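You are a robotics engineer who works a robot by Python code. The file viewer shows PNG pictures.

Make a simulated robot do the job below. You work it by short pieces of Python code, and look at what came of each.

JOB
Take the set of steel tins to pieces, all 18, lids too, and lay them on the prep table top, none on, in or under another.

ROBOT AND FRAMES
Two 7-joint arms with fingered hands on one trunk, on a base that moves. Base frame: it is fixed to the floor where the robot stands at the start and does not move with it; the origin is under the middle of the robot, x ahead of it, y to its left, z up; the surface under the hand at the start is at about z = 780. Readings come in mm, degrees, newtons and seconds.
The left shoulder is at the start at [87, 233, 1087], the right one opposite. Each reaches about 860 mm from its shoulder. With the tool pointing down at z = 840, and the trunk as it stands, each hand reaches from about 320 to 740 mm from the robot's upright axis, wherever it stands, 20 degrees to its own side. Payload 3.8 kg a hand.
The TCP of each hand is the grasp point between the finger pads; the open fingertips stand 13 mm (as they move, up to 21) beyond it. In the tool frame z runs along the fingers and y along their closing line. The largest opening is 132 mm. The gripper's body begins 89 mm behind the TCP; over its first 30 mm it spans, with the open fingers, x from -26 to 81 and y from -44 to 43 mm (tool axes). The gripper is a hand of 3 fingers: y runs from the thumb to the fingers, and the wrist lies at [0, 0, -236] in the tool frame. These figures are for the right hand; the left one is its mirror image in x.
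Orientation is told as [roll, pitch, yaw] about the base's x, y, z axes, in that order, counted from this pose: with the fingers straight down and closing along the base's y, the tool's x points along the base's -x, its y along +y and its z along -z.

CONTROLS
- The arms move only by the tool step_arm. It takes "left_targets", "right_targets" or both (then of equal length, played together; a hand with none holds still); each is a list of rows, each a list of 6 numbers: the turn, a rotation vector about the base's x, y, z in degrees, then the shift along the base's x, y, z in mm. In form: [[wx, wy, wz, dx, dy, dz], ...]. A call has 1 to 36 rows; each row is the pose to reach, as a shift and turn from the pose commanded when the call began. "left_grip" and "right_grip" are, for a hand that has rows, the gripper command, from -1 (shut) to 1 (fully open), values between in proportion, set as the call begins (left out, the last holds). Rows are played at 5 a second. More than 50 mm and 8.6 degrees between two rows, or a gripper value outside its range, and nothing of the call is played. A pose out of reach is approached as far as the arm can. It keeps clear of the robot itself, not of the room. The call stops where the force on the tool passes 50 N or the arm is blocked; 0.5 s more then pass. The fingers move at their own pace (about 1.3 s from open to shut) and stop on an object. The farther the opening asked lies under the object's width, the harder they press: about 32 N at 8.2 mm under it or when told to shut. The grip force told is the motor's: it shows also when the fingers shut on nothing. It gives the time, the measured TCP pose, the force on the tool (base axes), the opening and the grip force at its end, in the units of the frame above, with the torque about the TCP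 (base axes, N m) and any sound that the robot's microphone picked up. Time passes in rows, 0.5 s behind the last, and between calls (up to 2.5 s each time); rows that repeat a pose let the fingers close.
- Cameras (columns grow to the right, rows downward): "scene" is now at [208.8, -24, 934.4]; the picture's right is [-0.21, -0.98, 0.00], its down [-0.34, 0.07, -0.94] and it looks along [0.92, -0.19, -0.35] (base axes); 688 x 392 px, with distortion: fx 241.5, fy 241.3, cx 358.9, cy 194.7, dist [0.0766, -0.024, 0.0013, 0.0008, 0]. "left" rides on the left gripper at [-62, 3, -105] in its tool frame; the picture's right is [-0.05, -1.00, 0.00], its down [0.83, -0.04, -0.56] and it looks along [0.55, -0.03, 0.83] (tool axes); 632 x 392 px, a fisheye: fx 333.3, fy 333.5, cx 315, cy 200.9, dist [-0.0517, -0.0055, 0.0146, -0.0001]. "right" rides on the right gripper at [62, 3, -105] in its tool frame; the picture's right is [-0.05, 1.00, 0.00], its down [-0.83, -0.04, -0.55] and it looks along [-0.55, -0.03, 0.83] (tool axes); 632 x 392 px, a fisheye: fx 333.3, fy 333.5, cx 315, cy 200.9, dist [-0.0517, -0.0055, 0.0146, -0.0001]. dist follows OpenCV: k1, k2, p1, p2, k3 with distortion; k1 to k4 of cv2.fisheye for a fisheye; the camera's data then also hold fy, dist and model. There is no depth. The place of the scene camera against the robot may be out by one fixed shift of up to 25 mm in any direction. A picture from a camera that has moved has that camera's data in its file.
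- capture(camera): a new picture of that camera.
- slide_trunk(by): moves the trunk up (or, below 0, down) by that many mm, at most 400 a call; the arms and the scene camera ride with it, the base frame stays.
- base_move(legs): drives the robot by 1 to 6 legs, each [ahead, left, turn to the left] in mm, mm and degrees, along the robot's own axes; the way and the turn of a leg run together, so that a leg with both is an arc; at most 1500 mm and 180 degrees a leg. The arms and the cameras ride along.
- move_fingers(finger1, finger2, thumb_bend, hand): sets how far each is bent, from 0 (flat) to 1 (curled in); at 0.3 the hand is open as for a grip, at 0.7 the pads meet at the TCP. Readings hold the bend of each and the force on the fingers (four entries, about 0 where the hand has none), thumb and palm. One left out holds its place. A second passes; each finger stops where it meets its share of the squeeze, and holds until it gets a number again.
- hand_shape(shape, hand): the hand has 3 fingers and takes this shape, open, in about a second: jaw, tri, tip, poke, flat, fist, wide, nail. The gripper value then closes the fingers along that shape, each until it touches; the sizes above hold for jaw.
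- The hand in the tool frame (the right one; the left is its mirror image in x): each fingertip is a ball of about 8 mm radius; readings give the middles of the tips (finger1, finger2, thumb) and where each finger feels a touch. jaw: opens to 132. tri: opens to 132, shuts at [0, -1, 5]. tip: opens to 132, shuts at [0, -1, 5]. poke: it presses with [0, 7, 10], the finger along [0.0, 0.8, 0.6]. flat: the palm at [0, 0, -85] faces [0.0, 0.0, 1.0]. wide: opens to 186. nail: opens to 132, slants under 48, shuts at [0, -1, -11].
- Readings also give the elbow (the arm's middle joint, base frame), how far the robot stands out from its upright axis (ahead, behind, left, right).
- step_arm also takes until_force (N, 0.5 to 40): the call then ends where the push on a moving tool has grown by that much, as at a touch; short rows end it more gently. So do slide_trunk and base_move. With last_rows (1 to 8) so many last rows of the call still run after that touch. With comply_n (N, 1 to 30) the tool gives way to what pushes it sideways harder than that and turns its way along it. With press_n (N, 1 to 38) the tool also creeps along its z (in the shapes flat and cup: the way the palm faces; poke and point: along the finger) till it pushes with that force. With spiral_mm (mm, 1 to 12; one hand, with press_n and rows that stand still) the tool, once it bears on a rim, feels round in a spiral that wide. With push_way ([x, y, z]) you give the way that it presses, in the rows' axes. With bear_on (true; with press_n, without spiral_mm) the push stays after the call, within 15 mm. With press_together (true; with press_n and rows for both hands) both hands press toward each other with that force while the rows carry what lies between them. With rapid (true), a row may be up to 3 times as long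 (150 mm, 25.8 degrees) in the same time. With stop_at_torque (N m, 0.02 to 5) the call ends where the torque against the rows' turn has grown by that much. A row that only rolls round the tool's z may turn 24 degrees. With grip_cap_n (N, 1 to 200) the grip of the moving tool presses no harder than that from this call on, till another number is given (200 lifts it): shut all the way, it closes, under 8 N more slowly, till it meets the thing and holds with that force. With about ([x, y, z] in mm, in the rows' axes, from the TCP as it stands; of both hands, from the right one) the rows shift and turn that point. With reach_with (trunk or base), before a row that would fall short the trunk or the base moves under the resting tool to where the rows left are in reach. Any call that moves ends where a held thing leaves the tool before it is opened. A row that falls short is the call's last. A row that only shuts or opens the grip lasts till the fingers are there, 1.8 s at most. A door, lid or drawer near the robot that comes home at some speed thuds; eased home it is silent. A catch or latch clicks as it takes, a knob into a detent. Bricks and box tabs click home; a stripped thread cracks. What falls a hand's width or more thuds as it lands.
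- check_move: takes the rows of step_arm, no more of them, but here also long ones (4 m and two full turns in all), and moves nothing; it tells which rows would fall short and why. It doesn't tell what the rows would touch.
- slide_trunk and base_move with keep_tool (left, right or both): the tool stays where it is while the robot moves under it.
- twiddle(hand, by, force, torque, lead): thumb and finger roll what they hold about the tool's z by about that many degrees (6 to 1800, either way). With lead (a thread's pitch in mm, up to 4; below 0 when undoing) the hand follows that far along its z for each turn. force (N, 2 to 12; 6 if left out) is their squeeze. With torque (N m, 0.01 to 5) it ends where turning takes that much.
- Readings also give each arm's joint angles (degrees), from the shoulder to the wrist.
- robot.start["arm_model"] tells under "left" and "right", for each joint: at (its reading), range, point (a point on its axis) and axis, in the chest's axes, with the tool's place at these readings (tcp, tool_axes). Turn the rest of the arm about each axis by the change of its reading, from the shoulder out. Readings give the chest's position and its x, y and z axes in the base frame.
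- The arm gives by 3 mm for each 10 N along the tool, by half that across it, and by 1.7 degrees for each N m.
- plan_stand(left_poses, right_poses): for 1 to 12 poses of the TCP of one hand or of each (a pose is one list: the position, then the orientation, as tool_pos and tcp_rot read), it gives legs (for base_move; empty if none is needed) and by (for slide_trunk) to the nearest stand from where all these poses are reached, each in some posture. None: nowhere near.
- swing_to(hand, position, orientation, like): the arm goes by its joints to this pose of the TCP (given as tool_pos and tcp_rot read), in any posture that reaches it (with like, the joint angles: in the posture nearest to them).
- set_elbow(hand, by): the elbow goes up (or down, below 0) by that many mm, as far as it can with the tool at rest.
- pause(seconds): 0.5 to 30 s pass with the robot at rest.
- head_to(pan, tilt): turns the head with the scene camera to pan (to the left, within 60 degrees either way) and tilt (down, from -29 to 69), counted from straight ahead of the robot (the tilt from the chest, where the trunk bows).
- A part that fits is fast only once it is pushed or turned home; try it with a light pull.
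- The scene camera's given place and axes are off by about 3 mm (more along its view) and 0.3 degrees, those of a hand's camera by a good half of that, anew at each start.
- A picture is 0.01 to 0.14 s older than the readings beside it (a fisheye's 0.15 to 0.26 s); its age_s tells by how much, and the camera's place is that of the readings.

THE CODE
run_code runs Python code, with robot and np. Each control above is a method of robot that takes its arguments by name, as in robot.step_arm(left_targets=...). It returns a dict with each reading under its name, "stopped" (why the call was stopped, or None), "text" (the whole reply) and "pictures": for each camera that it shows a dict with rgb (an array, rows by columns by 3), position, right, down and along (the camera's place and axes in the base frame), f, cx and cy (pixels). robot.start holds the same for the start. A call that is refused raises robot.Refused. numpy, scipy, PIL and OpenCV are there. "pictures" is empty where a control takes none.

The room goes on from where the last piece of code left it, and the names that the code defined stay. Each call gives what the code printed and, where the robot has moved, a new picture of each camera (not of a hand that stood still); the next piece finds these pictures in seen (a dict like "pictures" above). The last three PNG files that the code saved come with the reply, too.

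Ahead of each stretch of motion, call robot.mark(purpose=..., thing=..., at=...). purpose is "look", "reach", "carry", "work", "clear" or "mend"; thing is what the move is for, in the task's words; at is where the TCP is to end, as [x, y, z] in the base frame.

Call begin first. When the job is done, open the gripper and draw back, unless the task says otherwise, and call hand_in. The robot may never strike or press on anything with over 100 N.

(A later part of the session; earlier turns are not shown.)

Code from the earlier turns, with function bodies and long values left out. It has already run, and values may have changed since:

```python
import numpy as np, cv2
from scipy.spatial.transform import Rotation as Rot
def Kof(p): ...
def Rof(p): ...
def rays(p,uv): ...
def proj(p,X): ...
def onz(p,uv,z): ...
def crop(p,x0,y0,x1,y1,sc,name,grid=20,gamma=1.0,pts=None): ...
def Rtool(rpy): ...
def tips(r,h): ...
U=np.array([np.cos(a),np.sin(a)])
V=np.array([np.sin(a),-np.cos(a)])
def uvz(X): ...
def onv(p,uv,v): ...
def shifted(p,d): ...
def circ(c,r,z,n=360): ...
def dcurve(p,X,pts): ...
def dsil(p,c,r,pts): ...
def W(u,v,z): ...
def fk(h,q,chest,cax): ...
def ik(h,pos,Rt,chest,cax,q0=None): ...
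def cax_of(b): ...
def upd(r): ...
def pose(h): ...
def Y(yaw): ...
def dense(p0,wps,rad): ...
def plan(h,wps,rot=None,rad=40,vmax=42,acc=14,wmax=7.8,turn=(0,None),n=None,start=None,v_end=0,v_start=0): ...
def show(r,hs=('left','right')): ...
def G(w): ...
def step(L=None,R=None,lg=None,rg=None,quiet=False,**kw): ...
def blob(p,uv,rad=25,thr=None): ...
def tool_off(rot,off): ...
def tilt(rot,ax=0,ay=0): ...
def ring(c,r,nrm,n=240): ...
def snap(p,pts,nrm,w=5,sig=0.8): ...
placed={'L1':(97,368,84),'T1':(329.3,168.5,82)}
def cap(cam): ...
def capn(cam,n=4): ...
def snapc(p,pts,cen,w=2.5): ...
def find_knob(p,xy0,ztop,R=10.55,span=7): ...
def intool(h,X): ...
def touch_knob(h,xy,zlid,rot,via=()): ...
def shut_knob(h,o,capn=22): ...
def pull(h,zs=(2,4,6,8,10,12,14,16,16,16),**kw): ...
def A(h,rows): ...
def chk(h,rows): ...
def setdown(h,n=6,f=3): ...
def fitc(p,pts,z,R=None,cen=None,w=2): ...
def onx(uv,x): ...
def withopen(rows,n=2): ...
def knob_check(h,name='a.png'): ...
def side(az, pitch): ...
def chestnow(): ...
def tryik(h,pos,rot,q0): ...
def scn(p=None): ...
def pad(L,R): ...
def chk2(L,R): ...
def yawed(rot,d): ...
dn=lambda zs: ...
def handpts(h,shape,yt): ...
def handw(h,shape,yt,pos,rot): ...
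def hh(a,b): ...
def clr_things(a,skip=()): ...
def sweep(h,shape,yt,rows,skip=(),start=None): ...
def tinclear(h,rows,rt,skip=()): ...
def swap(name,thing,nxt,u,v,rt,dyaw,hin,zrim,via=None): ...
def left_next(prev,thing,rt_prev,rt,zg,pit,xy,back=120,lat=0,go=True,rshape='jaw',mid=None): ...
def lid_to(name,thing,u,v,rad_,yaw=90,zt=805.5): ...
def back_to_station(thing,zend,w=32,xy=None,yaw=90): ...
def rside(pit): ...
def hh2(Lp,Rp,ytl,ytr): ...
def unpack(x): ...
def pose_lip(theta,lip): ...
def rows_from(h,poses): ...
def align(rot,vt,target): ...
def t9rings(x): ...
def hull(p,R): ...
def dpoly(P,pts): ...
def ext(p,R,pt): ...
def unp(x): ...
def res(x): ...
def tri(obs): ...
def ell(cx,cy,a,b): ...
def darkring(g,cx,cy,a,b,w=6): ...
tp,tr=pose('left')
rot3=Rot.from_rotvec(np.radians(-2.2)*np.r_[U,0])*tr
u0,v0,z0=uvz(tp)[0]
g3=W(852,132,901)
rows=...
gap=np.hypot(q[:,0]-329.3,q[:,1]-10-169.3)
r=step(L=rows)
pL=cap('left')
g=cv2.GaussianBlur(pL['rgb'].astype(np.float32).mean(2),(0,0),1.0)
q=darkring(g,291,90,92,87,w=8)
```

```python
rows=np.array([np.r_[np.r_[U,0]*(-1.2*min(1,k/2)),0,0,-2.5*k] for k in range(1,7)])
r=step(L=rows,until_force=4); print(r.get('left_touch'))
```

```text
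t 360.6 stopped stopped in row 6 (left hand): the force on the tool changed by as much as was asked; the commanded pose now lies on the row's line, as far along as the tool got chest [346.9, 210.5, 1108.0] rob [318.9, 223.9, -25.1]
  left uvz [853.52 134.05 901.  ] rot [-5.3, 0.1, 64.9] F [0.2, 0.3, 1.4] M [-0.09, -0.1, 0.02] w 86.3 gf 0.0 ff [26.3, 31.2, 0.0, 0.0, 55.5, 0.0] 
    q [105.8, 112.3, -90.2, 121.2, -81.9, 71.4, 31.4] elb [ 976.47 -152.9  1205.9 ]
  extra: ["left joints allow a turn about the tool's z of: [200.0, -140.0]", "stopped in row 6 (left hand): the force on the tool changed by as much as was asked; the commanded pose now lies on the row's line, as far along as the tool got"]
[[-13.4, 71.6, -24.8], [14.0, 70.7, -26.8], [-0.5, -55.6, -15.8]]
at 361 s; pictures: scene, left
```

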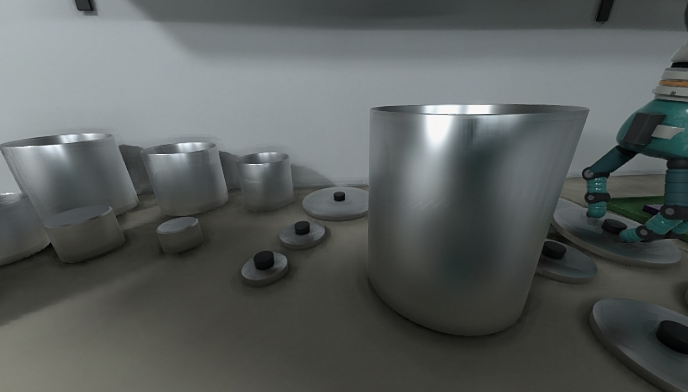

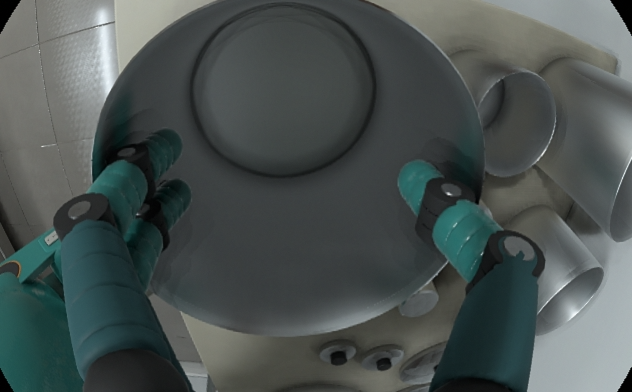

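```python
tp,tr=pose('left'); u0,v0,z0=uvz(tp)[0]
placed['T3']=(u0,v0-10,67)
robot.mark(purpose='clear',thing='third tin',at=W(u0,v0-8,990).tolist())
d=tool_off(tr,[0,7,0]); d[2]=0
r=step(L=np.array([np.r_[0,0,0,d]]*3),lg=G(45)); print(r.get('left_touch'),r['left_fingertips'])
tp,tr=pose('left'); u0,v0,z0=uvz(tp)[0]
gL=W(329.3,168,919)
rows=plan('left',[W(u0,v0-2,1010),W(329.3,168,1020),gL],rot=Y(90),rad=[55,45],turn=(0,2),acc=14,vmax=46)
q=uvz(tp+rows[:,3:]); print(np.round(q))
print(sweep('left','jaw',31,rows,skip=('T1','T3')),chk('left',rows))
```

```text
t 361.9 stopped None chest [346.9, 210.5, 1108.0] rob [318.8, 223.9, -25.1]
  left uvz [853.77 126.31 901.8 ] rot [-5.0, 0.0, 64.9] F [0.4, -0.8, 0.6] M [-0.01, 0.01, 0.04] w 52.2 gf 5.2 ff [0.1, 0.0, 0.0, 0.1, 0.0, 0.0] 
    q [105.6, 113.3, -90.1, 122.5, -81.9, 71.5, 31.6] elb [ 977.5  -156.14 1206.1 ]
  extra: ["left joints allow a turn about the tool's z of: [200.0, -140.0]"]
None [[-11.6, 33.6, 5.4], [11.6, 33.8, 5.3], [0.4, -36.1, 4.1]]
[[ 854.  126.  909.]
 [ 854.  126.  929.]
 [ 854.  125.  962.]
 [ 845.  125.  990.]
 [ 825.  127. 1006.]
 [ 794.  129. 1011.]
 [ 751.  133. 1012.]
 [ 705.  137. 1013.]
 [ 660.  140. 1014.]
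 [ 615.  144. 1015.]
 [ 570.  148. 1015.]
 [ 525.  152. 1016.]
 [ 480.  155. 1017.]
 [ 435.  159. 1018.]
 [ 391.  163. 1019.]
 [ 357.  166. 1017.]
 [ 337.  167. 1005.]
 [ 329.  168.  979.]
 [ 329.  168.  946.]
 [ 329.  168.  926.]
 [ 329.  168.  919.]]
[(40.0, 'shelf', 17), (40.7, 'shelf', 16), (41.8, 'shelf', 18)] True
at 362 s; pictures: scene, left
```

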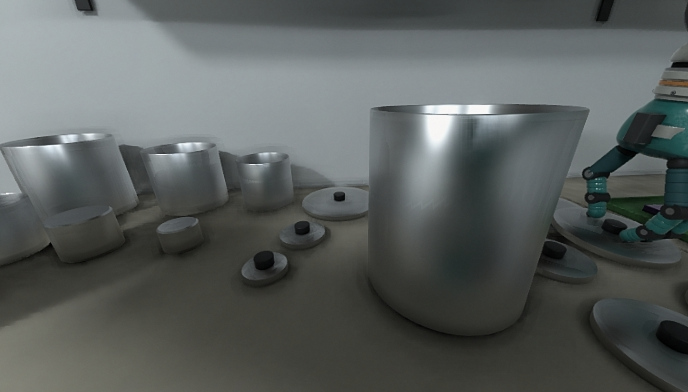

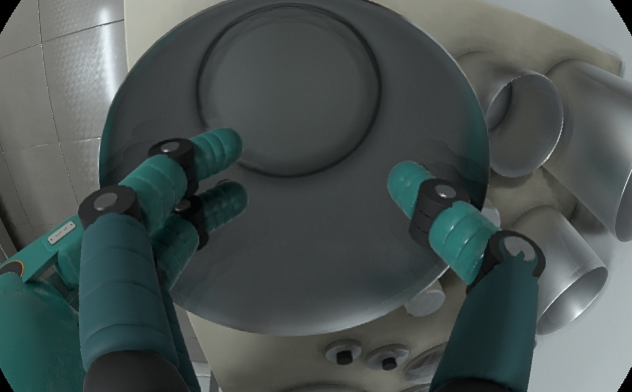

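```python
robot.mark(purpose='reach',thing='second tin (from inside)',at=gL.tolist())
r=step(L=rows,lg=G(50)); print(r.get('left_touch'),r['left_fingertips'])
pL=cap('left')
crop(pL,0,0,632,392,2,'b.png',gamma=0.6,grid=20,pts=np.r_[proj(pL,circ(W(329.3,169.3,0)[:2],82,959,60)),proj(pL,circ(W(329.3,168,0)[:2],73.6,942.5,60)),proj(pL,circ(W(329.3,168,0)[:2],72,785,60))])
```

```text
t 366.6 stopped None chest [344.7, 210.5, 1114.7] rob [318.8, 223.9, -25.1]
  left uvz [328.86 167.4  919.2 ] rot [0.0, 0.0, 65.2] F [0.3, -0.6, 0.2] M [0.02, -0.01, 0.0] w 50.2 gf 0.1 ff [0.0, 0.0, 0.0, 0.1, 0.0, 0.0] 
    q [122.8, 24.3, -83.5, 85.7, -78.0, 82.7, 86.9] elb [ 622.61  123.22 1188.1 ]
  extra: ["left joints allow a turn about the tool's z of: [260.0, -90.0]"]
None [[-11.7, 31.9, 5.5], [11.8, 31.9, 5.4], [0.4, -33.9, 3.8]]
at 367 s; pictures: scene, left, b.png
```

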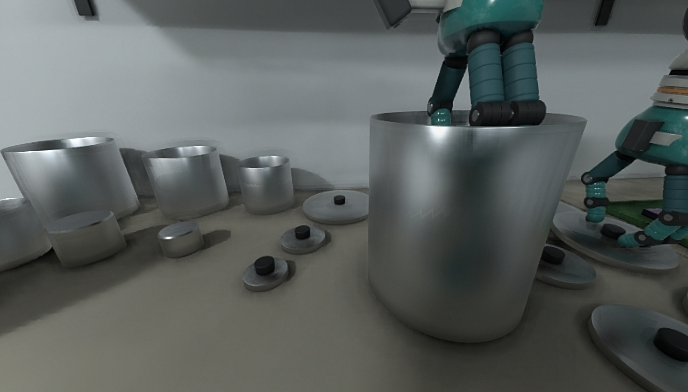

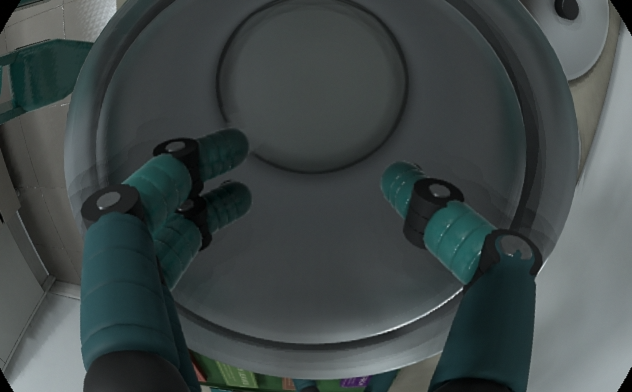

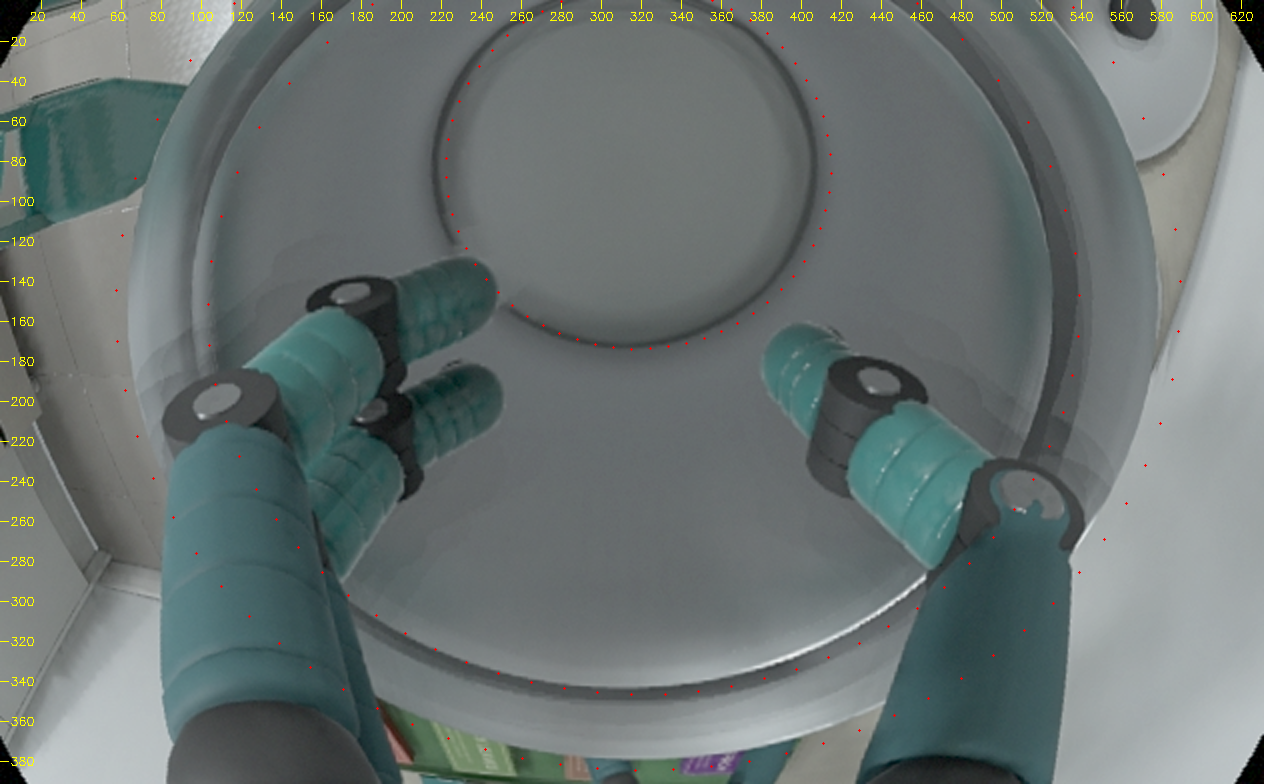

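```python
robot.mark(purpose='work',thing='second tin (spread grip from inside)',at=list(r['left_tool_pos']))
r=step(L=np.zeros((1,6)),lg=G(115)); print(r.get('left_touch'),r['left_fingertips'],r['left_bend'])
```

```text
t 370.9 stopped None chest [344.6, 210.5, 1114.7] rob [318.8, 224.0, -25.1]
  left uvz [328.86 167.4  919.5 ] rot [-0.1, 0.1, 65.2] F [0.2, -0.4, 0.6] M [-0.09, -0.09, -0.01] w 116.2 gf 0.1 ff [20.6, 25.3, 0.0, 0.0, 45.5, 0.1] 
    q [122.8, 24.3, -83.5, 85.8, -78.1, 82.6, 87.0] elb [ 622.71  119.64 1184.3 ]
  extra: ["left joints allow a turn about the tool's z of: [260.0, -90.0]"]
[[-11.9, 72.1, -15.2], [12.0, 72.0, -15.3], [1.4, -71.4, -14.6]] [[-12.2, 62.2, 6.2], [11.6, 62.6, 7.0], [0.7, -54.4, 4.4]] [0.37, 0.37, 0.35]
at 371 s; pictures: scene, left
```

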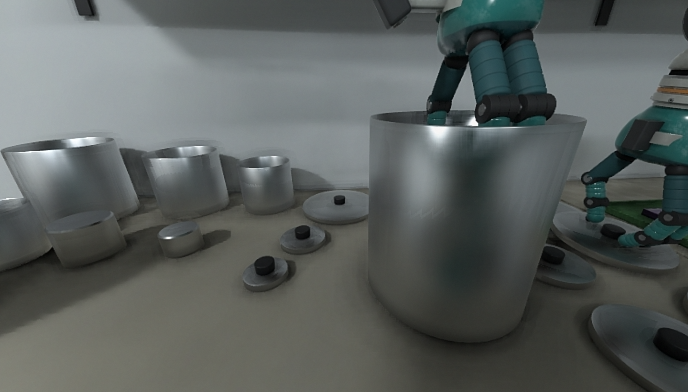

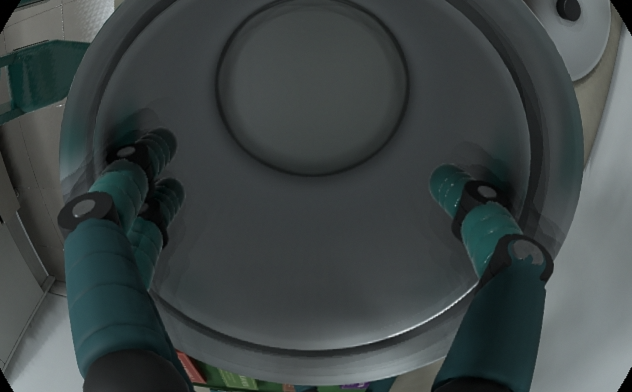

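```python
robot.mark(purpose='carry',thing='second tin',at=W(329.3,172,1130).tolist())
rows=np.array([np.r_[0,0,0,np.r_[V*4*f_,z]] for f_,z in ((.3,3),(.8,8),(1,14),(1,20),(1,22))])
r=step(L=rows); print(r['left_touch'],r['left_fingertips'])
pL=cap('left')
g=cv2.GaussianBlur(pL['rgb'].astype(np.float32).mean(2),(0,0),1.0)
q=darkring(g,310,84,96,91,w=9); print(len(q))
fl2=fitc(pL,q,806,R=72,w=0)
```

```text
t 372.5 stopped None chest [344.5, 210.6, 1114.7] rob [318.8, 224.0, -25.1]
  left uvz [328.98 170.99 941.7 ] rot [-0.1, 0.1, 65.2] F [-0.5, 1.1, 1.6] M [-0.01, 0.03, 0.03] w 111.8 gf 0.1 ff [1.7, 1.8, 0.1, 0.0, 4.3, 0.1] 
    q [124.4, 24.8, -82.1, 84.4, -76.4, 84.7, 85.6] elb [ 624.2   118.83 1201.4 ]
  extra: ["left joints allow a turn about the tool's z of: [250.0, -90.0]"]
[[-11.7, 71.5, -3.0], [11.3, 72.5, -3.3], [2.4, -71.0, 1.7]] [[-12.5, 62.8, 6.5], [11.5, 62.7, 6.6], [0.1, -62.0, 4.7]]
10
  uvz [328.22 169.11 783.67] R 72.0 res 0.22
at 373 s; pictures: scene, left
```

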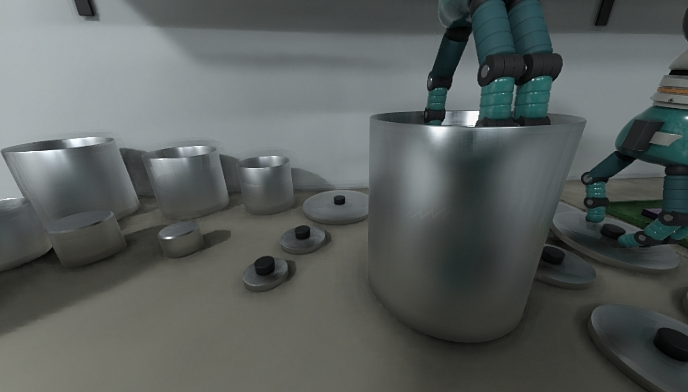

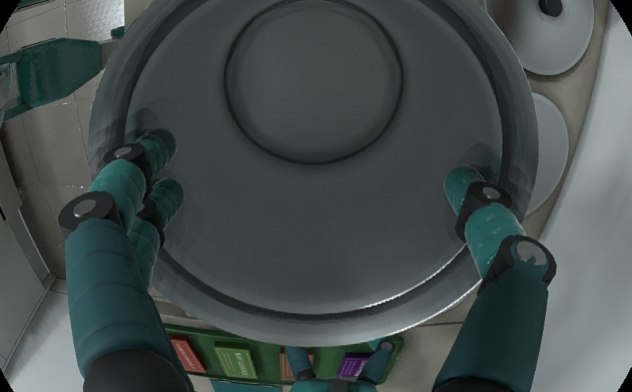

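```python
gL=W(328.8,171.5,910)
robot.mark(purpose='mend',thing='second tin (spread grip from inside)',at=gL.tolist())
tp,tr=pose('left'); d=gL-tp
rows=np.array([np.r_[0,0,0,d*f_] for f_ in (0,.15,.5,.85,1)])
r=step(L=rows,lg=G(80)); print(r.get('left_touch'),r['left_fingertips'],r['left_bend'])
r=step(L=np.zeros((1,6)),lg=G(130)); print(r.get('left_touch'),r['left_fingertips'],r['left_bend'])
```

```text
t 374.0 stopped None chest [344.6, 210.5, 1114.7] rob [318.8, 223.9, -25.1]
  left uvz [327.99 171.23 908.7 ] rot [0.0, 0.0, 65.2] F [-0.1, -0.5, -0.4] M [0.01, 0.01, 0.02] w 78.2 gf 0.1 ff [0.0, 0.0, 0.0, 0.1, 0.1, 0.0] 
    q [121.7, 23.7, -84.0, 84.7, -79.0, 82.1, 86.2] elb [ 622.72  122.28 1177.5 ]
  extra: ["left joints allow a turn about the tool's z of: [250.0, -90.0]"]
None [[-12.4, 47.2, 5.6], [12.6, 45.9, 4.6], [0.1, -49.5, 3.9]] [0.46, 0.46, 0.47]
t 379.5 stopped None chest [344.7, 210.5, 1114.7] rob [318.8, 223.9, -25.1]
  left uvz [329.05 171.84 908.4 ] rot [-0.3, 0.0, 65.2] F [1.2, 0.1, 0.6] M [-0.25, -0.18, 0.04] w 125.8 gf 0.1 ff [23.2, 31.5, 0.0, 0.0, 52.8, 0.1] 
    q [121.9, 23.9, -84.1, 85.1, -79.2, 82.0, 86.5] elb [ 622.31  122.58 1182.1 ]
  extra: ["left joints allow a turn about the tool's z of: [250.0, -90.0]"]
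[[-15.8, 73.3, 5.9], [16.3, 72.6, 7.1], [0.0, -69.3, -12.6]] [[-12.7, 65.9, 6.7], [11.4, 66.3, 9.1], [-0.3, -60.8, 8.1]] [0.35, 0.34, 0.33]
at 380 s; pictures: scene, left
```

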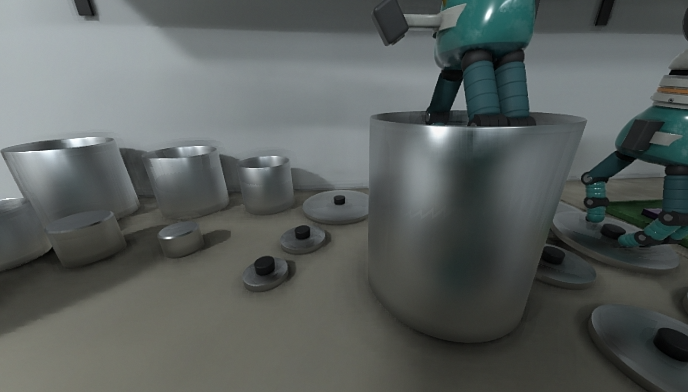

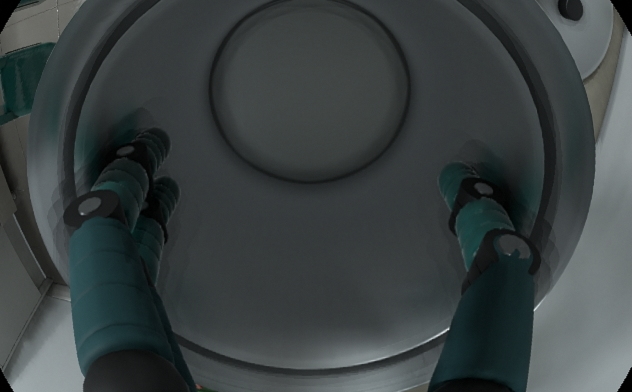

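```python
robot.mark(purpose='carry',thing='second tin',at=W(329.3,172,1130).tolist())
r=step(L=np.array([[0,0,0,0,0,z] for z in (2,6,11,15,15,15)],float)); print(r['left_touch'],r['left_fingertips'],r['left_bend'])
pL=cap('left')
g=cv2.GaussianBlur(pL['rgb'].astype(np.float32).mean(2),(0,0),1.0)
q=darkring(g,310,88,99,94,w=10); print(len(q))
fl2=fitc(pL,q,800,R=72,w=0)
```

```text
t 381.2 stopped None chest [344.8, 210.3, 1114.7] rob [318.8, 223.9, -25.1]
  left uvz [328.94 172.55 922.4 ] rot [-0.1, -0.1, 65.2] F [0.5, 0.3, -4.5] M [-0.04, -0.02, 0.02] w 118.5 gf 0.0 ff [19.5, 29.6, 0.0, 0.1, 49.6, 0.1] 
    q [122.8, 24.1, -83.1, 84.5, -77.9, 83.3, 86.0] elb [ 622.36  120.8  1189.9 ]
  extra: ["left joints allow a turn about the tool's z of: [250.0, -90.0]"]
[[-12.2, 73.2, -16.1], [12.1, 72.7, -15.9], [-0.2, -69.6, -13.7]] [[-12.0, 63.3, 6.0], [11.3, 64.8, 6.4], [-0.3, -60.8, 8.1]] [0.37, 0.35, 0.33]
22
  uvz [328.73 167.61 797.33] R 72.0 res 0.78
at 381 s; pictures: scene, left
```

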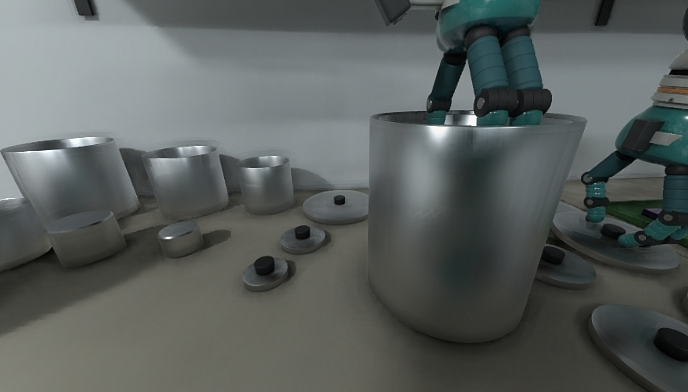

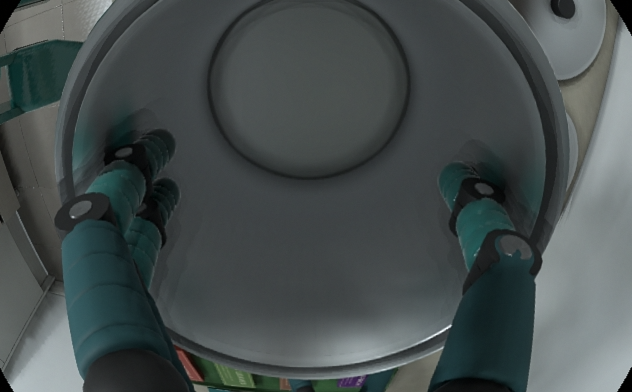

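```python
pL=cap('left')
g=cv2.GaussianBlur(pL['rgb'].astype(np.float32).mean(2),(0,0),1.0)
q=darkring(g,309,86,99,94,w=10); print(len(q))
fl2=fitc(pL,q,800,R=72,w=0)
crop(pL,0,0,632,392,2,'b.png',gamma=0.6,grid=20,pts=np.r_[q,proj(pL,circ(W(329.3,169.3,0)[:2],81,958,60)),proj(pL,circ(W(329,169,0)[:2],73,956,60))])
tp,tr=pose('left'); u0,v0,z0=uvz(tp)[0]
g2=W(680,112,905.5)
rows=plan('left',[W(u0,v0+1,z0+25),W(u0,v0+1,1130),W(500,150,1115),W(680,112,1020),g2+[0,0,45],g2+[0,0,8]],rad=[10,30,70,70,15],acc=9,vmax=36)
q=uvz(tp+rows[:,3:]); print(len(rows)); 
gap=np.hypot(q[:,0]-329.3,q[:,1]-4-169.3)
for a,b in zip(q,gap): print(np.round(a),round(b,1),round(a[2]-128-959))
print(sweep('left','jaw',66,rows,skip=('T1',)),chk('left',rows))
```

```text
21
  uvz [331.12 165.77 796.48] R 72.0 res 0.43
26
[329. 173. 927.] 0.7 -160
[329. 173. 940.] 0.4 -147
[329. 174. 961.] 0.4 -126
[329. 174. 992.] 0.4 -95
[ 329.  174. 1027.] 0.4 -60
[ 329.  174. 1062.] 0.4 -25
[ 329.  174. 1092.] 0.4 5
[ 331.  173. 1112.] 1.3 25
[ 339.  172. 1124.] 9.7 37
[ 355.  170. 1128.] 26.0 41
[ 380.  167. 1126.] 51.0 39
[ 413.  162. 1123.] 84.1 36
[ 447.  157. 1119.] 119.2 32
[ 482.  152. 1113.] 154.0 26
[ 515.  146. 1103.] 187.8 16
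[ 547.  140. 1090.] 220.5 3
[ 578.  134. 1074.] 252.0 -13
[ 609.  127. 1058.] 283.4 -29
[ 639.  121. 1040.] 314.2 -47
[ 663.  115. 1021.] 339.1 -66
[ 677.  113. 1000.] 353.0 -87
[680. 112. 979.] 356.0 -108
[680. 112. 952.] 356.0 -135
[680. 112. 931.] 356.0 -156
[680. 112. 918.] 356.0 -169
[680. 112. 914.] 356.0 -174
[(29.4, 'shelf', 9), (29.6, 'shelf', 8), (33.3, 'shelf', 10)] True
at 382 s; pictures: scene, left, b.png
```

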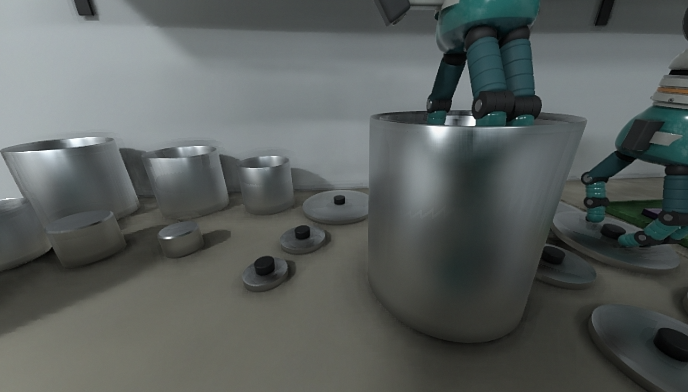

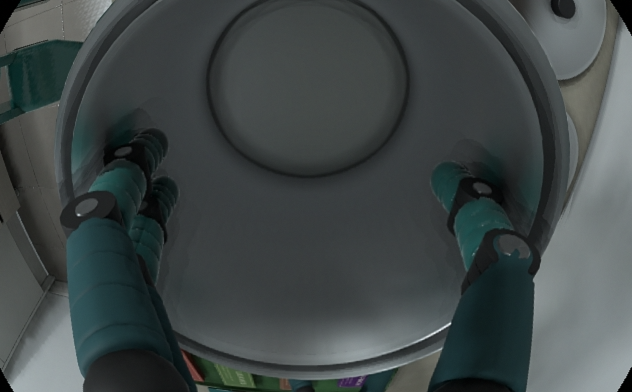

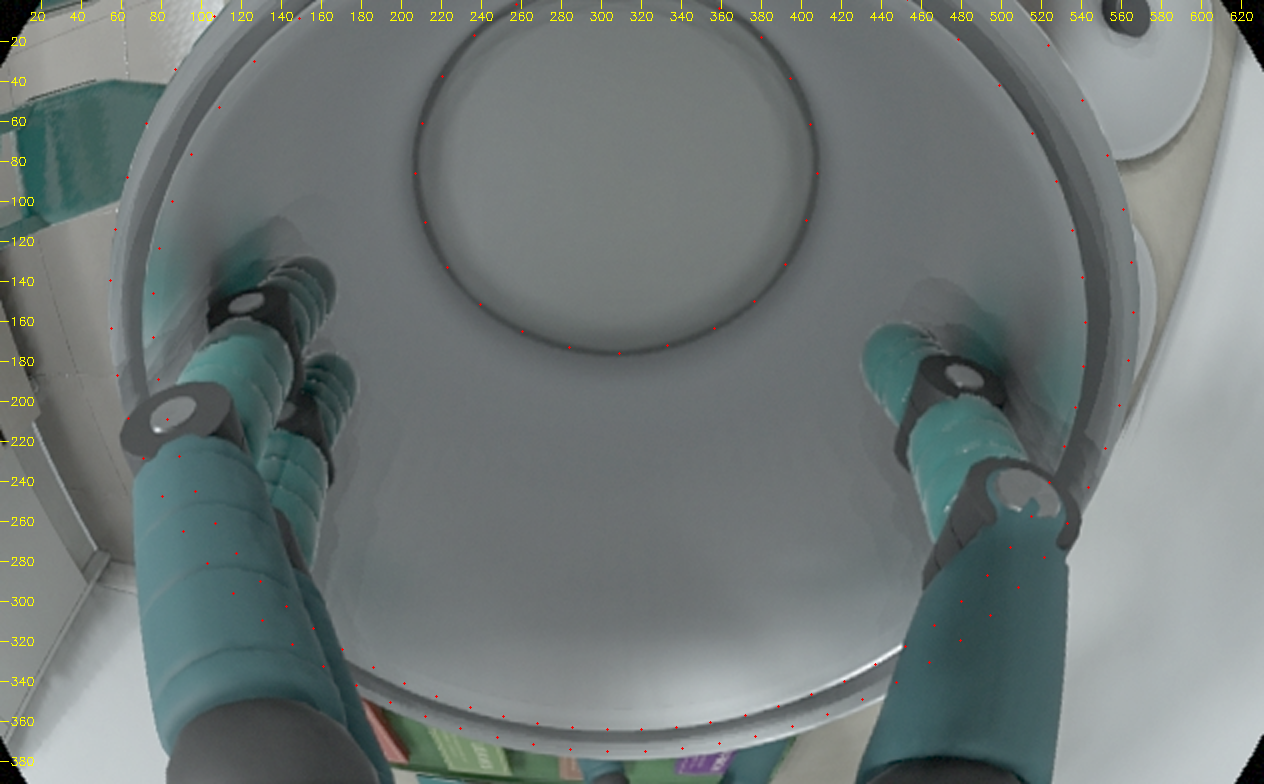

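```python
pL=cap('left')
g=cv2.GaussianBlur(pL['rgb'].astype(np.float32).mean(2),(0,0),1.0)
q=darkring(g,307,84,99,92,w=10); print(len(q))
fl2=fitc(pL,q,800,R=72,w=0)
crop(pL,0,0,632,392,2,'b.png',gamma=0.6,grid=20,pts=np.r_[q,proj(pL,circ(W(329.3,169.3,0)[:2],81,958,60)),proj(pL,circ(W(329,169,0)[:2],73,956,60))])
```

```text
21
  uvz [331.03 165.68 796.56] R 72.0 res 0.43
at 382 s; pictures: b.png
```

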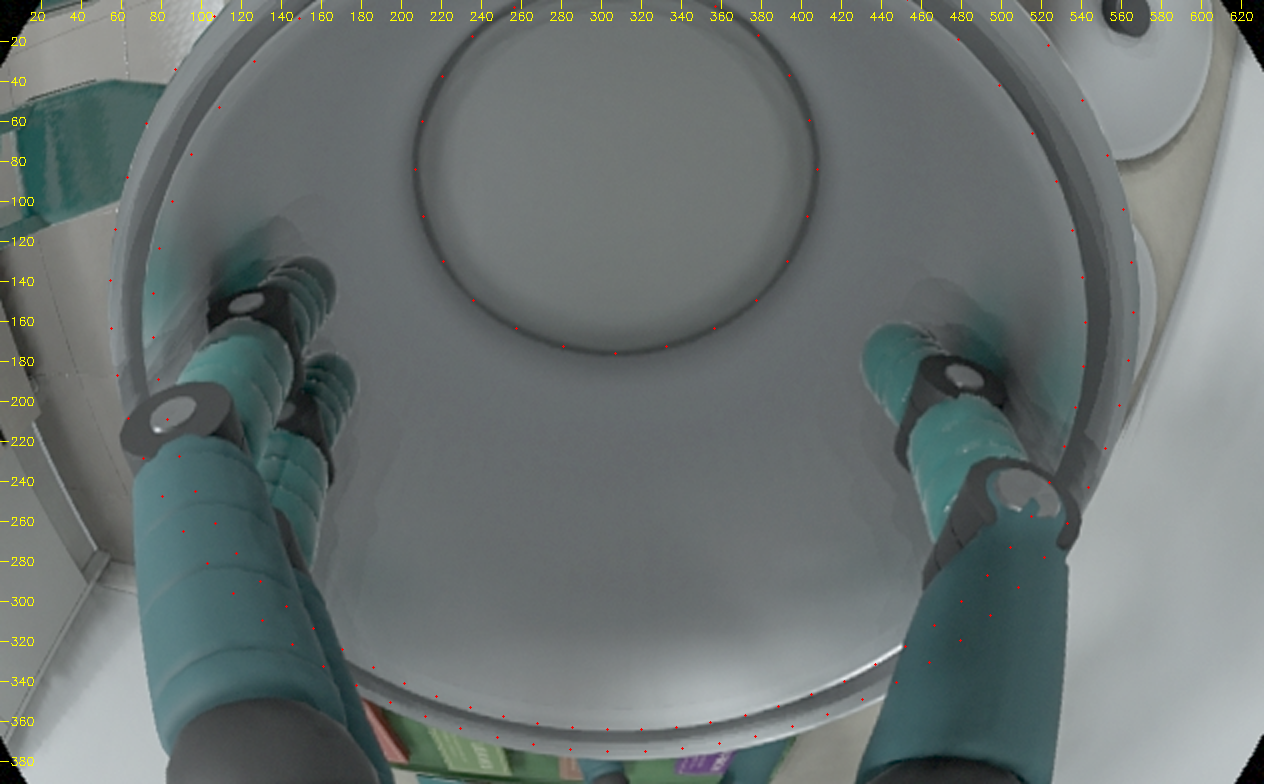

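```python
r=upd(robot.pause(seconds=4)); show(r,['left']); print(r['left_touch'],r['left_fingertips'],r['left_bend'])
pL=cap('left')
g=cv2.GaussianBlur(pL['rgb'].astype(np.float32).mean(2),(0,0),1.0)
q=darkring(g,307,84,99,92,w=12); print(len(q))
fl2=fitc(pL,q,800,R=72,w=0)
crop(pL,0,0,632,392,2,'b.png',gamma=0.6,grid=20,pts=np.r_[q,proj(pL,circ(W(329.3,169.3,0)[:2],81,958,60)),proj(pL,circ(W(329,169,0)[:2],73,956,60))])
```

```text
t 386.0 stopped None chest [344.8, 210.3, 1114.7] rob [318.8, 223.9, -25.1]
  left uvz [329.03 172.51 922.3 ] rot [-0.1, -0.1, 65.2] F [-0.1, -0.8, -3.6] M [-0.05, -0.01, -0.01] w 122.3 gf 0.0 ff [21.5, 22.4, 0.1, 0.0, 43.4, 0.0] 
    q [122.8, 24.2, -83.1, 84.6, -78.0, 83.2, 86.0] elb [ 622.36  120.8  1189.9 ]
[[-12.9, 71.6, -15.7], [15.8, 70.6, 14.4], [0.6, -71.5, -13.2]] [[-13.1, 60.6, 6.2], [12.0, 64.0, 10.6], [-0.3, -60.8, 8.1]] [0.37, 0.35, 0.33]
21
  uvz [332.09 168.54 795.92] R 72.0 res 1.01
at 386 s; pictures: scene, left, b.png
```

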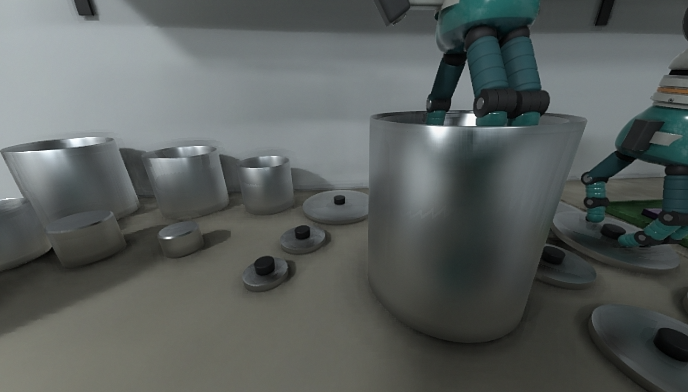

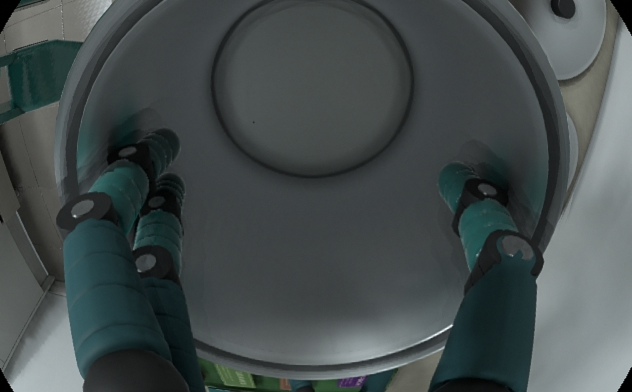

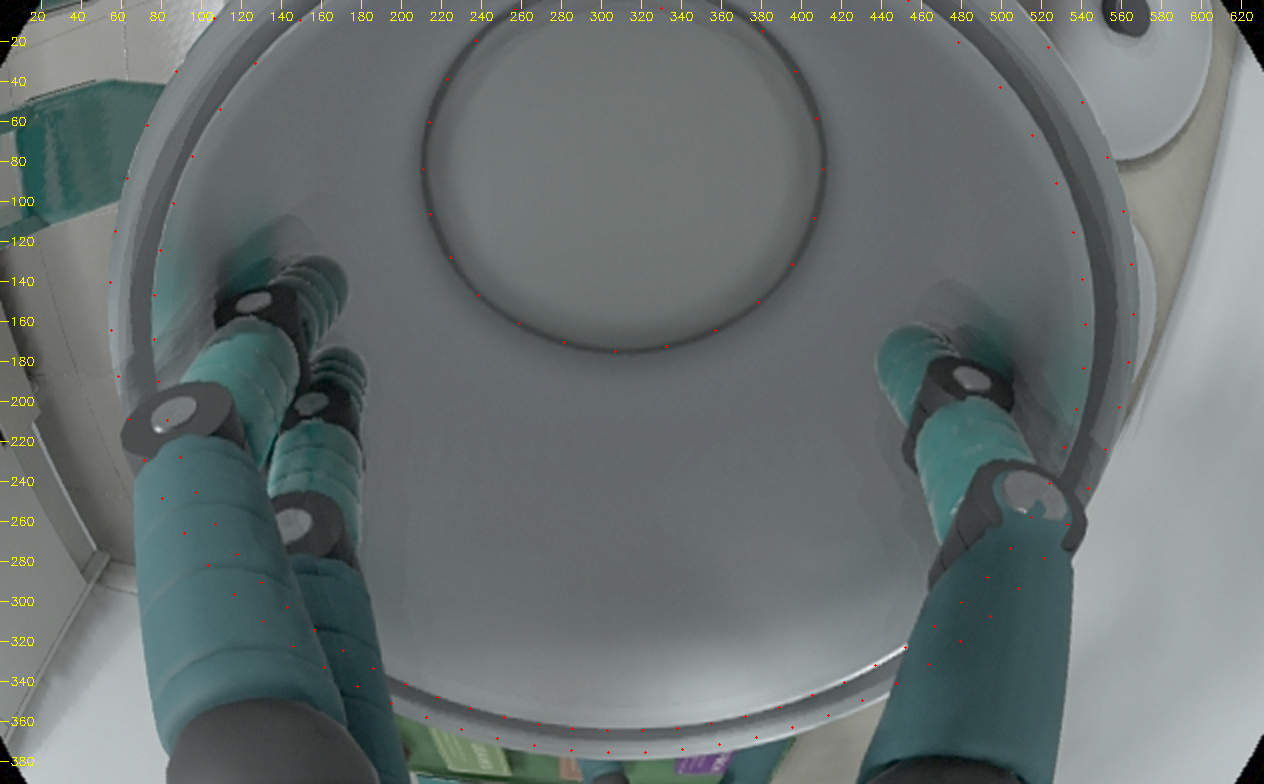

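```python
tp,tr=pose('left'); u0,v0,z0=uvz(tp)[0]
rows=plan('left',[W(u0-1,v0-.5,z0+25),W(u0-1,v0-.5,1135),W(500,150,1118),W(680,112,1020),g2+[0,0,45],g2+[0,0,9]],rad=[10,30,70,70,15],acc=9,vmax=36)
assert chk('left',rows)
robot.mark(purpose='carry',thing='second tin',at=g2.tolist())
r=step(L=rows); print(r.get('left_touch'),r['left_fingertips'])
pL=cap('left')
g=cv2.GaussianBlur(pL['rgb'].astype(np.float32).mean(2),(0,0),1.0)
q=darkring(g,310,84,99,92,w=12); print(len(q))
fl2=fitc(pL,q,790,R=72,w=0)
```

```text
t 393.0 stopped None chest [344.3, 211.6, 1117.8] rob [318.8, 223.9, -25.1]
  left uvz [679.89 111.18 914.9 ] rot [0.0, -0.1, 65.2] F [-0.3, 1.4, -3.6] M [-0.02, -0.01, -0.02] w 125.1 gf 0.1 ff [28.9, 19.0, 0.1, 0.1, 49.4, 0.0] 
    q [101.9, 88.3, -75.4, 131.8, -81.7, 81.8, 67.1] elb [ 936.8   -30.69 1191.4 ]
  extra: ["left joints allow a turn about the tool's z of: [240.0, -100.0]"]
[[-12.9, 74.3, -15.9], [15.8, 74.0, 14.3], [0.2, -69.0, -11.9]] [[-11.8, 65.5, 5.9], [12.2, 66.8, 9.9], [0.0, -56.6, 8.1]]
23
  uvz [679.92 103.32 788.56] R 72.0 res 1.13
at 393 s; pictures: scene, left
```

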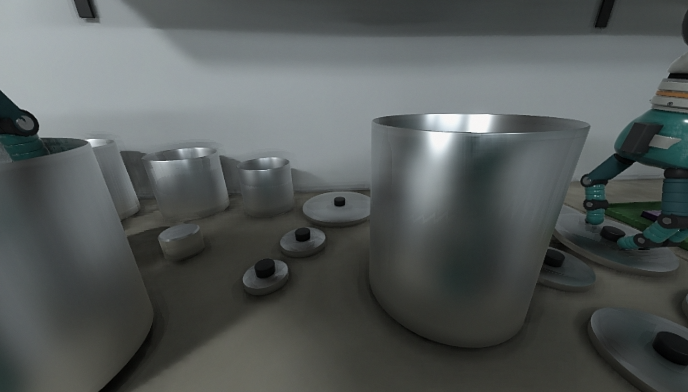

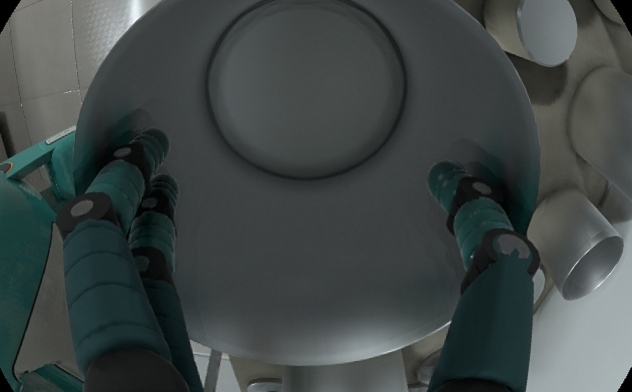

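```python
r=setdown('left',n=6,f=5); print(r.get('left_touch'))
```

```text
t 394.4 stopped stopped in row 5 (left hand): the force on the tool changed by as much as was asked; the commanded pose now lies on the row's line, as far along as the tool got chest [344.1, 211.6, 1117.8] rob [318.8, 224.0, -25.1]
  left uvz [679.61 111.53 910.3 ] rot [-0.5, -0.4, 65.1] F [-0.8, -0.8, -3.5] M [0.0, 0.01, -0.03] w 124.3 gf 0.1 ff [26.3, 27.1, 0.0, 0.0, 52.3, 0.0] 
    q [101.3, 88.0, -75.5, 132.1, -82.9, 81.4, 67.6] elb [ 941.59  -33.91 1188.7 ]
  extra: ["left joints allow a turn about the tool's z of: [240.0, -100.0]", "stopped in row 5 (left hand): the force on the tool changed by as much as was asked; the commanded pose now lies on the row's line, as far along as the tool got"]
[[-12.7, 72.5, -14.6], [15.8, 72.7, 6.3], [0.2, -69.9, -12.5]]
at 394 s; pictures: scene, left
```

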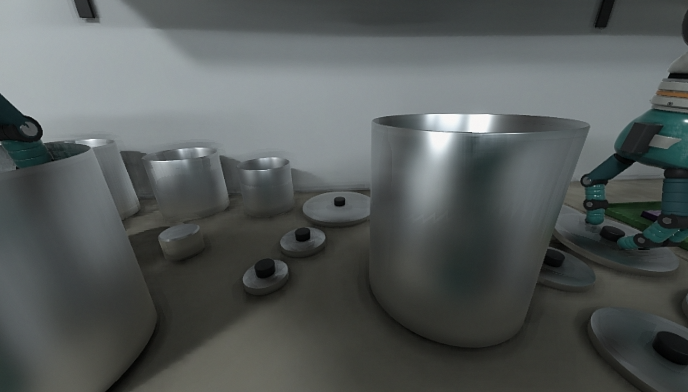

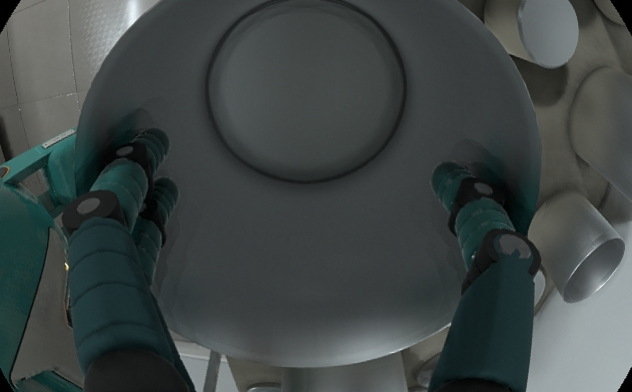

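```python
r=step(L=dn([2,3.2]))
tp,tr=pose('left'); u0,v0,z0=uvz(tp)[0]
placed['T2']=(u0,v0-4,74.6)
gL=W(770,-40,1020)
robot.mark(purpose='clear',thing='second tin',at=gL.tolist())
r=step(L=np.zeros((1,6)),lg=G(66)); print(r.get('left_touch'),r['left_fingertips'])
rows=plan('left',[W(u0,v0-3,1010),gL],rot=Y(100),rad=[40],turn=(1,2),acc=12,vmax=40)
print(np.round(uvz(pose('left')[0]+rows[:,3:])),chk('left',rows))
q=tryik('left',gL,Y(100),np.array(r['left_joint angles']))
```

```text
t 395.3 stopped None chest [344.1, 210.4, 1117.8] rob [318.8, 223.9, -25.1]
  left uvz [679.27 110.81 908.9 ] rot [-0.3, 0.1, 65.1] F [-1.7, -0.2, 4.2] M [-0.13, -0.27, -0.02] w 127.5 gf 0.1 ff [25.3, 28.4, 0.0, 0.0, 55.2, 0.1] 
    q [100.9, 88.2, -75.4, 132.2, -82.9, 80.9, 67.3] elb [ 940.89  -34.69 1187.3 ]
  extra: ["left joints allow a turn about the tool's z of: [240.0, -100.0]"]
t 396.0 stopped None chest [343.6, 211.3, 1116.9] rob [318.9, 224.0, -25.1]
  left uvz [680.35 110.53 906.7 ] rot [-0.1, 0.1, 65.1] F [-0.4, -0.4, -0.4] M [0.02, -0.01, 0.0] w 101.3 gf 0.0 ff [0.1, 0.0, 0.0, 0.0, 0.2, 0.0] 
    q [100.8, 88.2, -75.6, 132.0, -82.8, 80.9, 67.1] elb [ 939.    -30.71 1186.7 ]
  extra: ["left joints allow a turn about the tool's z of: [240.0, -100.0]"]
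None [[-11.7, 56.4, 4.7], [12.0, 57.9, 5.9], [-0.3, -54.9, 4.2]]
left hand would fall short: row 12, 13 (row 12: joint 2, 4 at its end (1 is at the shoulder); short by 18.0 mm and 1.0 degrees; another posture of the arm reaches the last pose; with reach_with the robot looks for a place from which the rows are in reach)
left fingertips at the last pose, as now bent (base frame): [[623.0, 456.0, 1016.0], [614.0, 434.0, 1016.0], [721.0, 418.0, 1017.0]]
[[ 680.  110.  912.]
 [ 680.  110.  929.]
 [ 680.  109.  956.]
 [ 680.  108.  978.]
 [ 682.  104.  994.]
 [ 687.   95. 1005.]
 [ 695.   82. 1011.]
 [ 707.   63. 1013.]
 [ 724.   34. 1015.]
 [ 744.    3. 1017.]
 [ 758.  -21. 1019.]
 [ 767.  -35. 1020.]
 [ 770.  -40. 1020.]] False
left [ 770.  -40. 1020.] err 10.3 q [ 67. 147. -34. 144. -44.  73.  37.] elb [ 890. -296. 1333.] wr [ 775.  -29. 1261.]
at 396 s; pictures: scene, left
```

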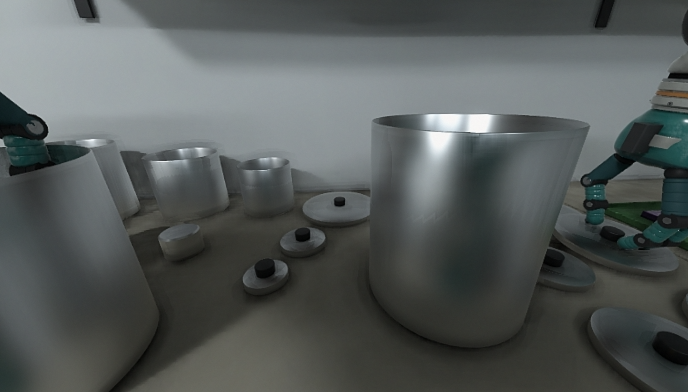

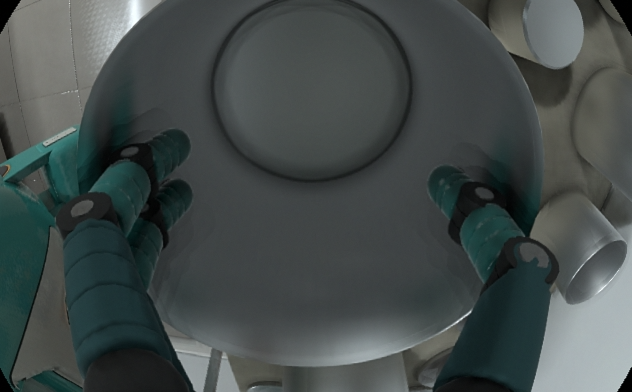

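```python
gL=W(850,30,1070)
rows=plan('left',[W(u0,v0-2,1030),gL],rad=[50],acc=12,vmax=40)
ok=chk('left',rows); print(np.round(uvz(pose('left')[0]+rows[:,3:])),ok)
if ok:
    robot.mark(purpose='clear',thing='second tin',at=gL.tolist())
    r=step(L=rows,lg=G(66))
    pR=cap('right'); crop(pR,240,120,400,220,6,'a.png',grid=10,gamma=0.6)
    show(r,['right'])
```

```text
[[ 680.  110.  912.]
 [ 680.  110.  929.]
 [ 680.  110.  957.]
 [ 680.  109.  984.]
 [ 683.  108. 1004.]
 [ 690.  104. 1020.]
 [ 702.   98. 1031.]
 [ 718.   91. 1039.]
 [ 740.   81. 1044.]
 [ 772.   66. 1052.]
 [ 805.   51. 1060.]
 [ 830.   39. 1065.]
 [ 845.   32. 1069.]
 [ 850.   30. 1070.]] True
t 400.0 stopped None chest [343.6, 211.7, 1117.2] rob [318.8, 223.9, -25.1]
  left uvz [ 849.76   30.87 1070.6 ] rot [0.2, 0.2, 65.1] F [-0.3, 0.5, 0.0] M [0.01, 0.01, 0.0] w 65.8 gf 0.2 ff [0.1, 0.1, 0.0, 0.0, 0.1, 0.0] 
    q [114.1, 124.2, -68.4, 124.6, -61.0, 103.2, 31.0] elb [ 975.53 -226.61 1228.6 ]
  extra: ["left joints allow a turn about the tool's z of: [200.0, -140.0]"]
t 400.0 stopped None chest [343.6, 211.7, 1117.2] rob [318.8, 223.9, -25.1]
  right uvz [ 75.57 212.69 812.7 ] rot [-4.9, -1.9, 65.0] F [-0.1, -0.1, -0.1] M [-0.03, 0.04, 0.03] w 35.8 gf 0.0 ff [0.0, 0.1, 0.1, 0.1, 0.1, 0.0] 
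    q [88.8, 87.6, -82.2, 106.6, -90.0, 64.2, 40.1] elb [ -85.18  -39.28 1154.9 ]
  extra: ["left joints allow a turn about the tool's z of: [200.0, -140.0]"]
at 400 s; pictures: scene, left, a.png
```

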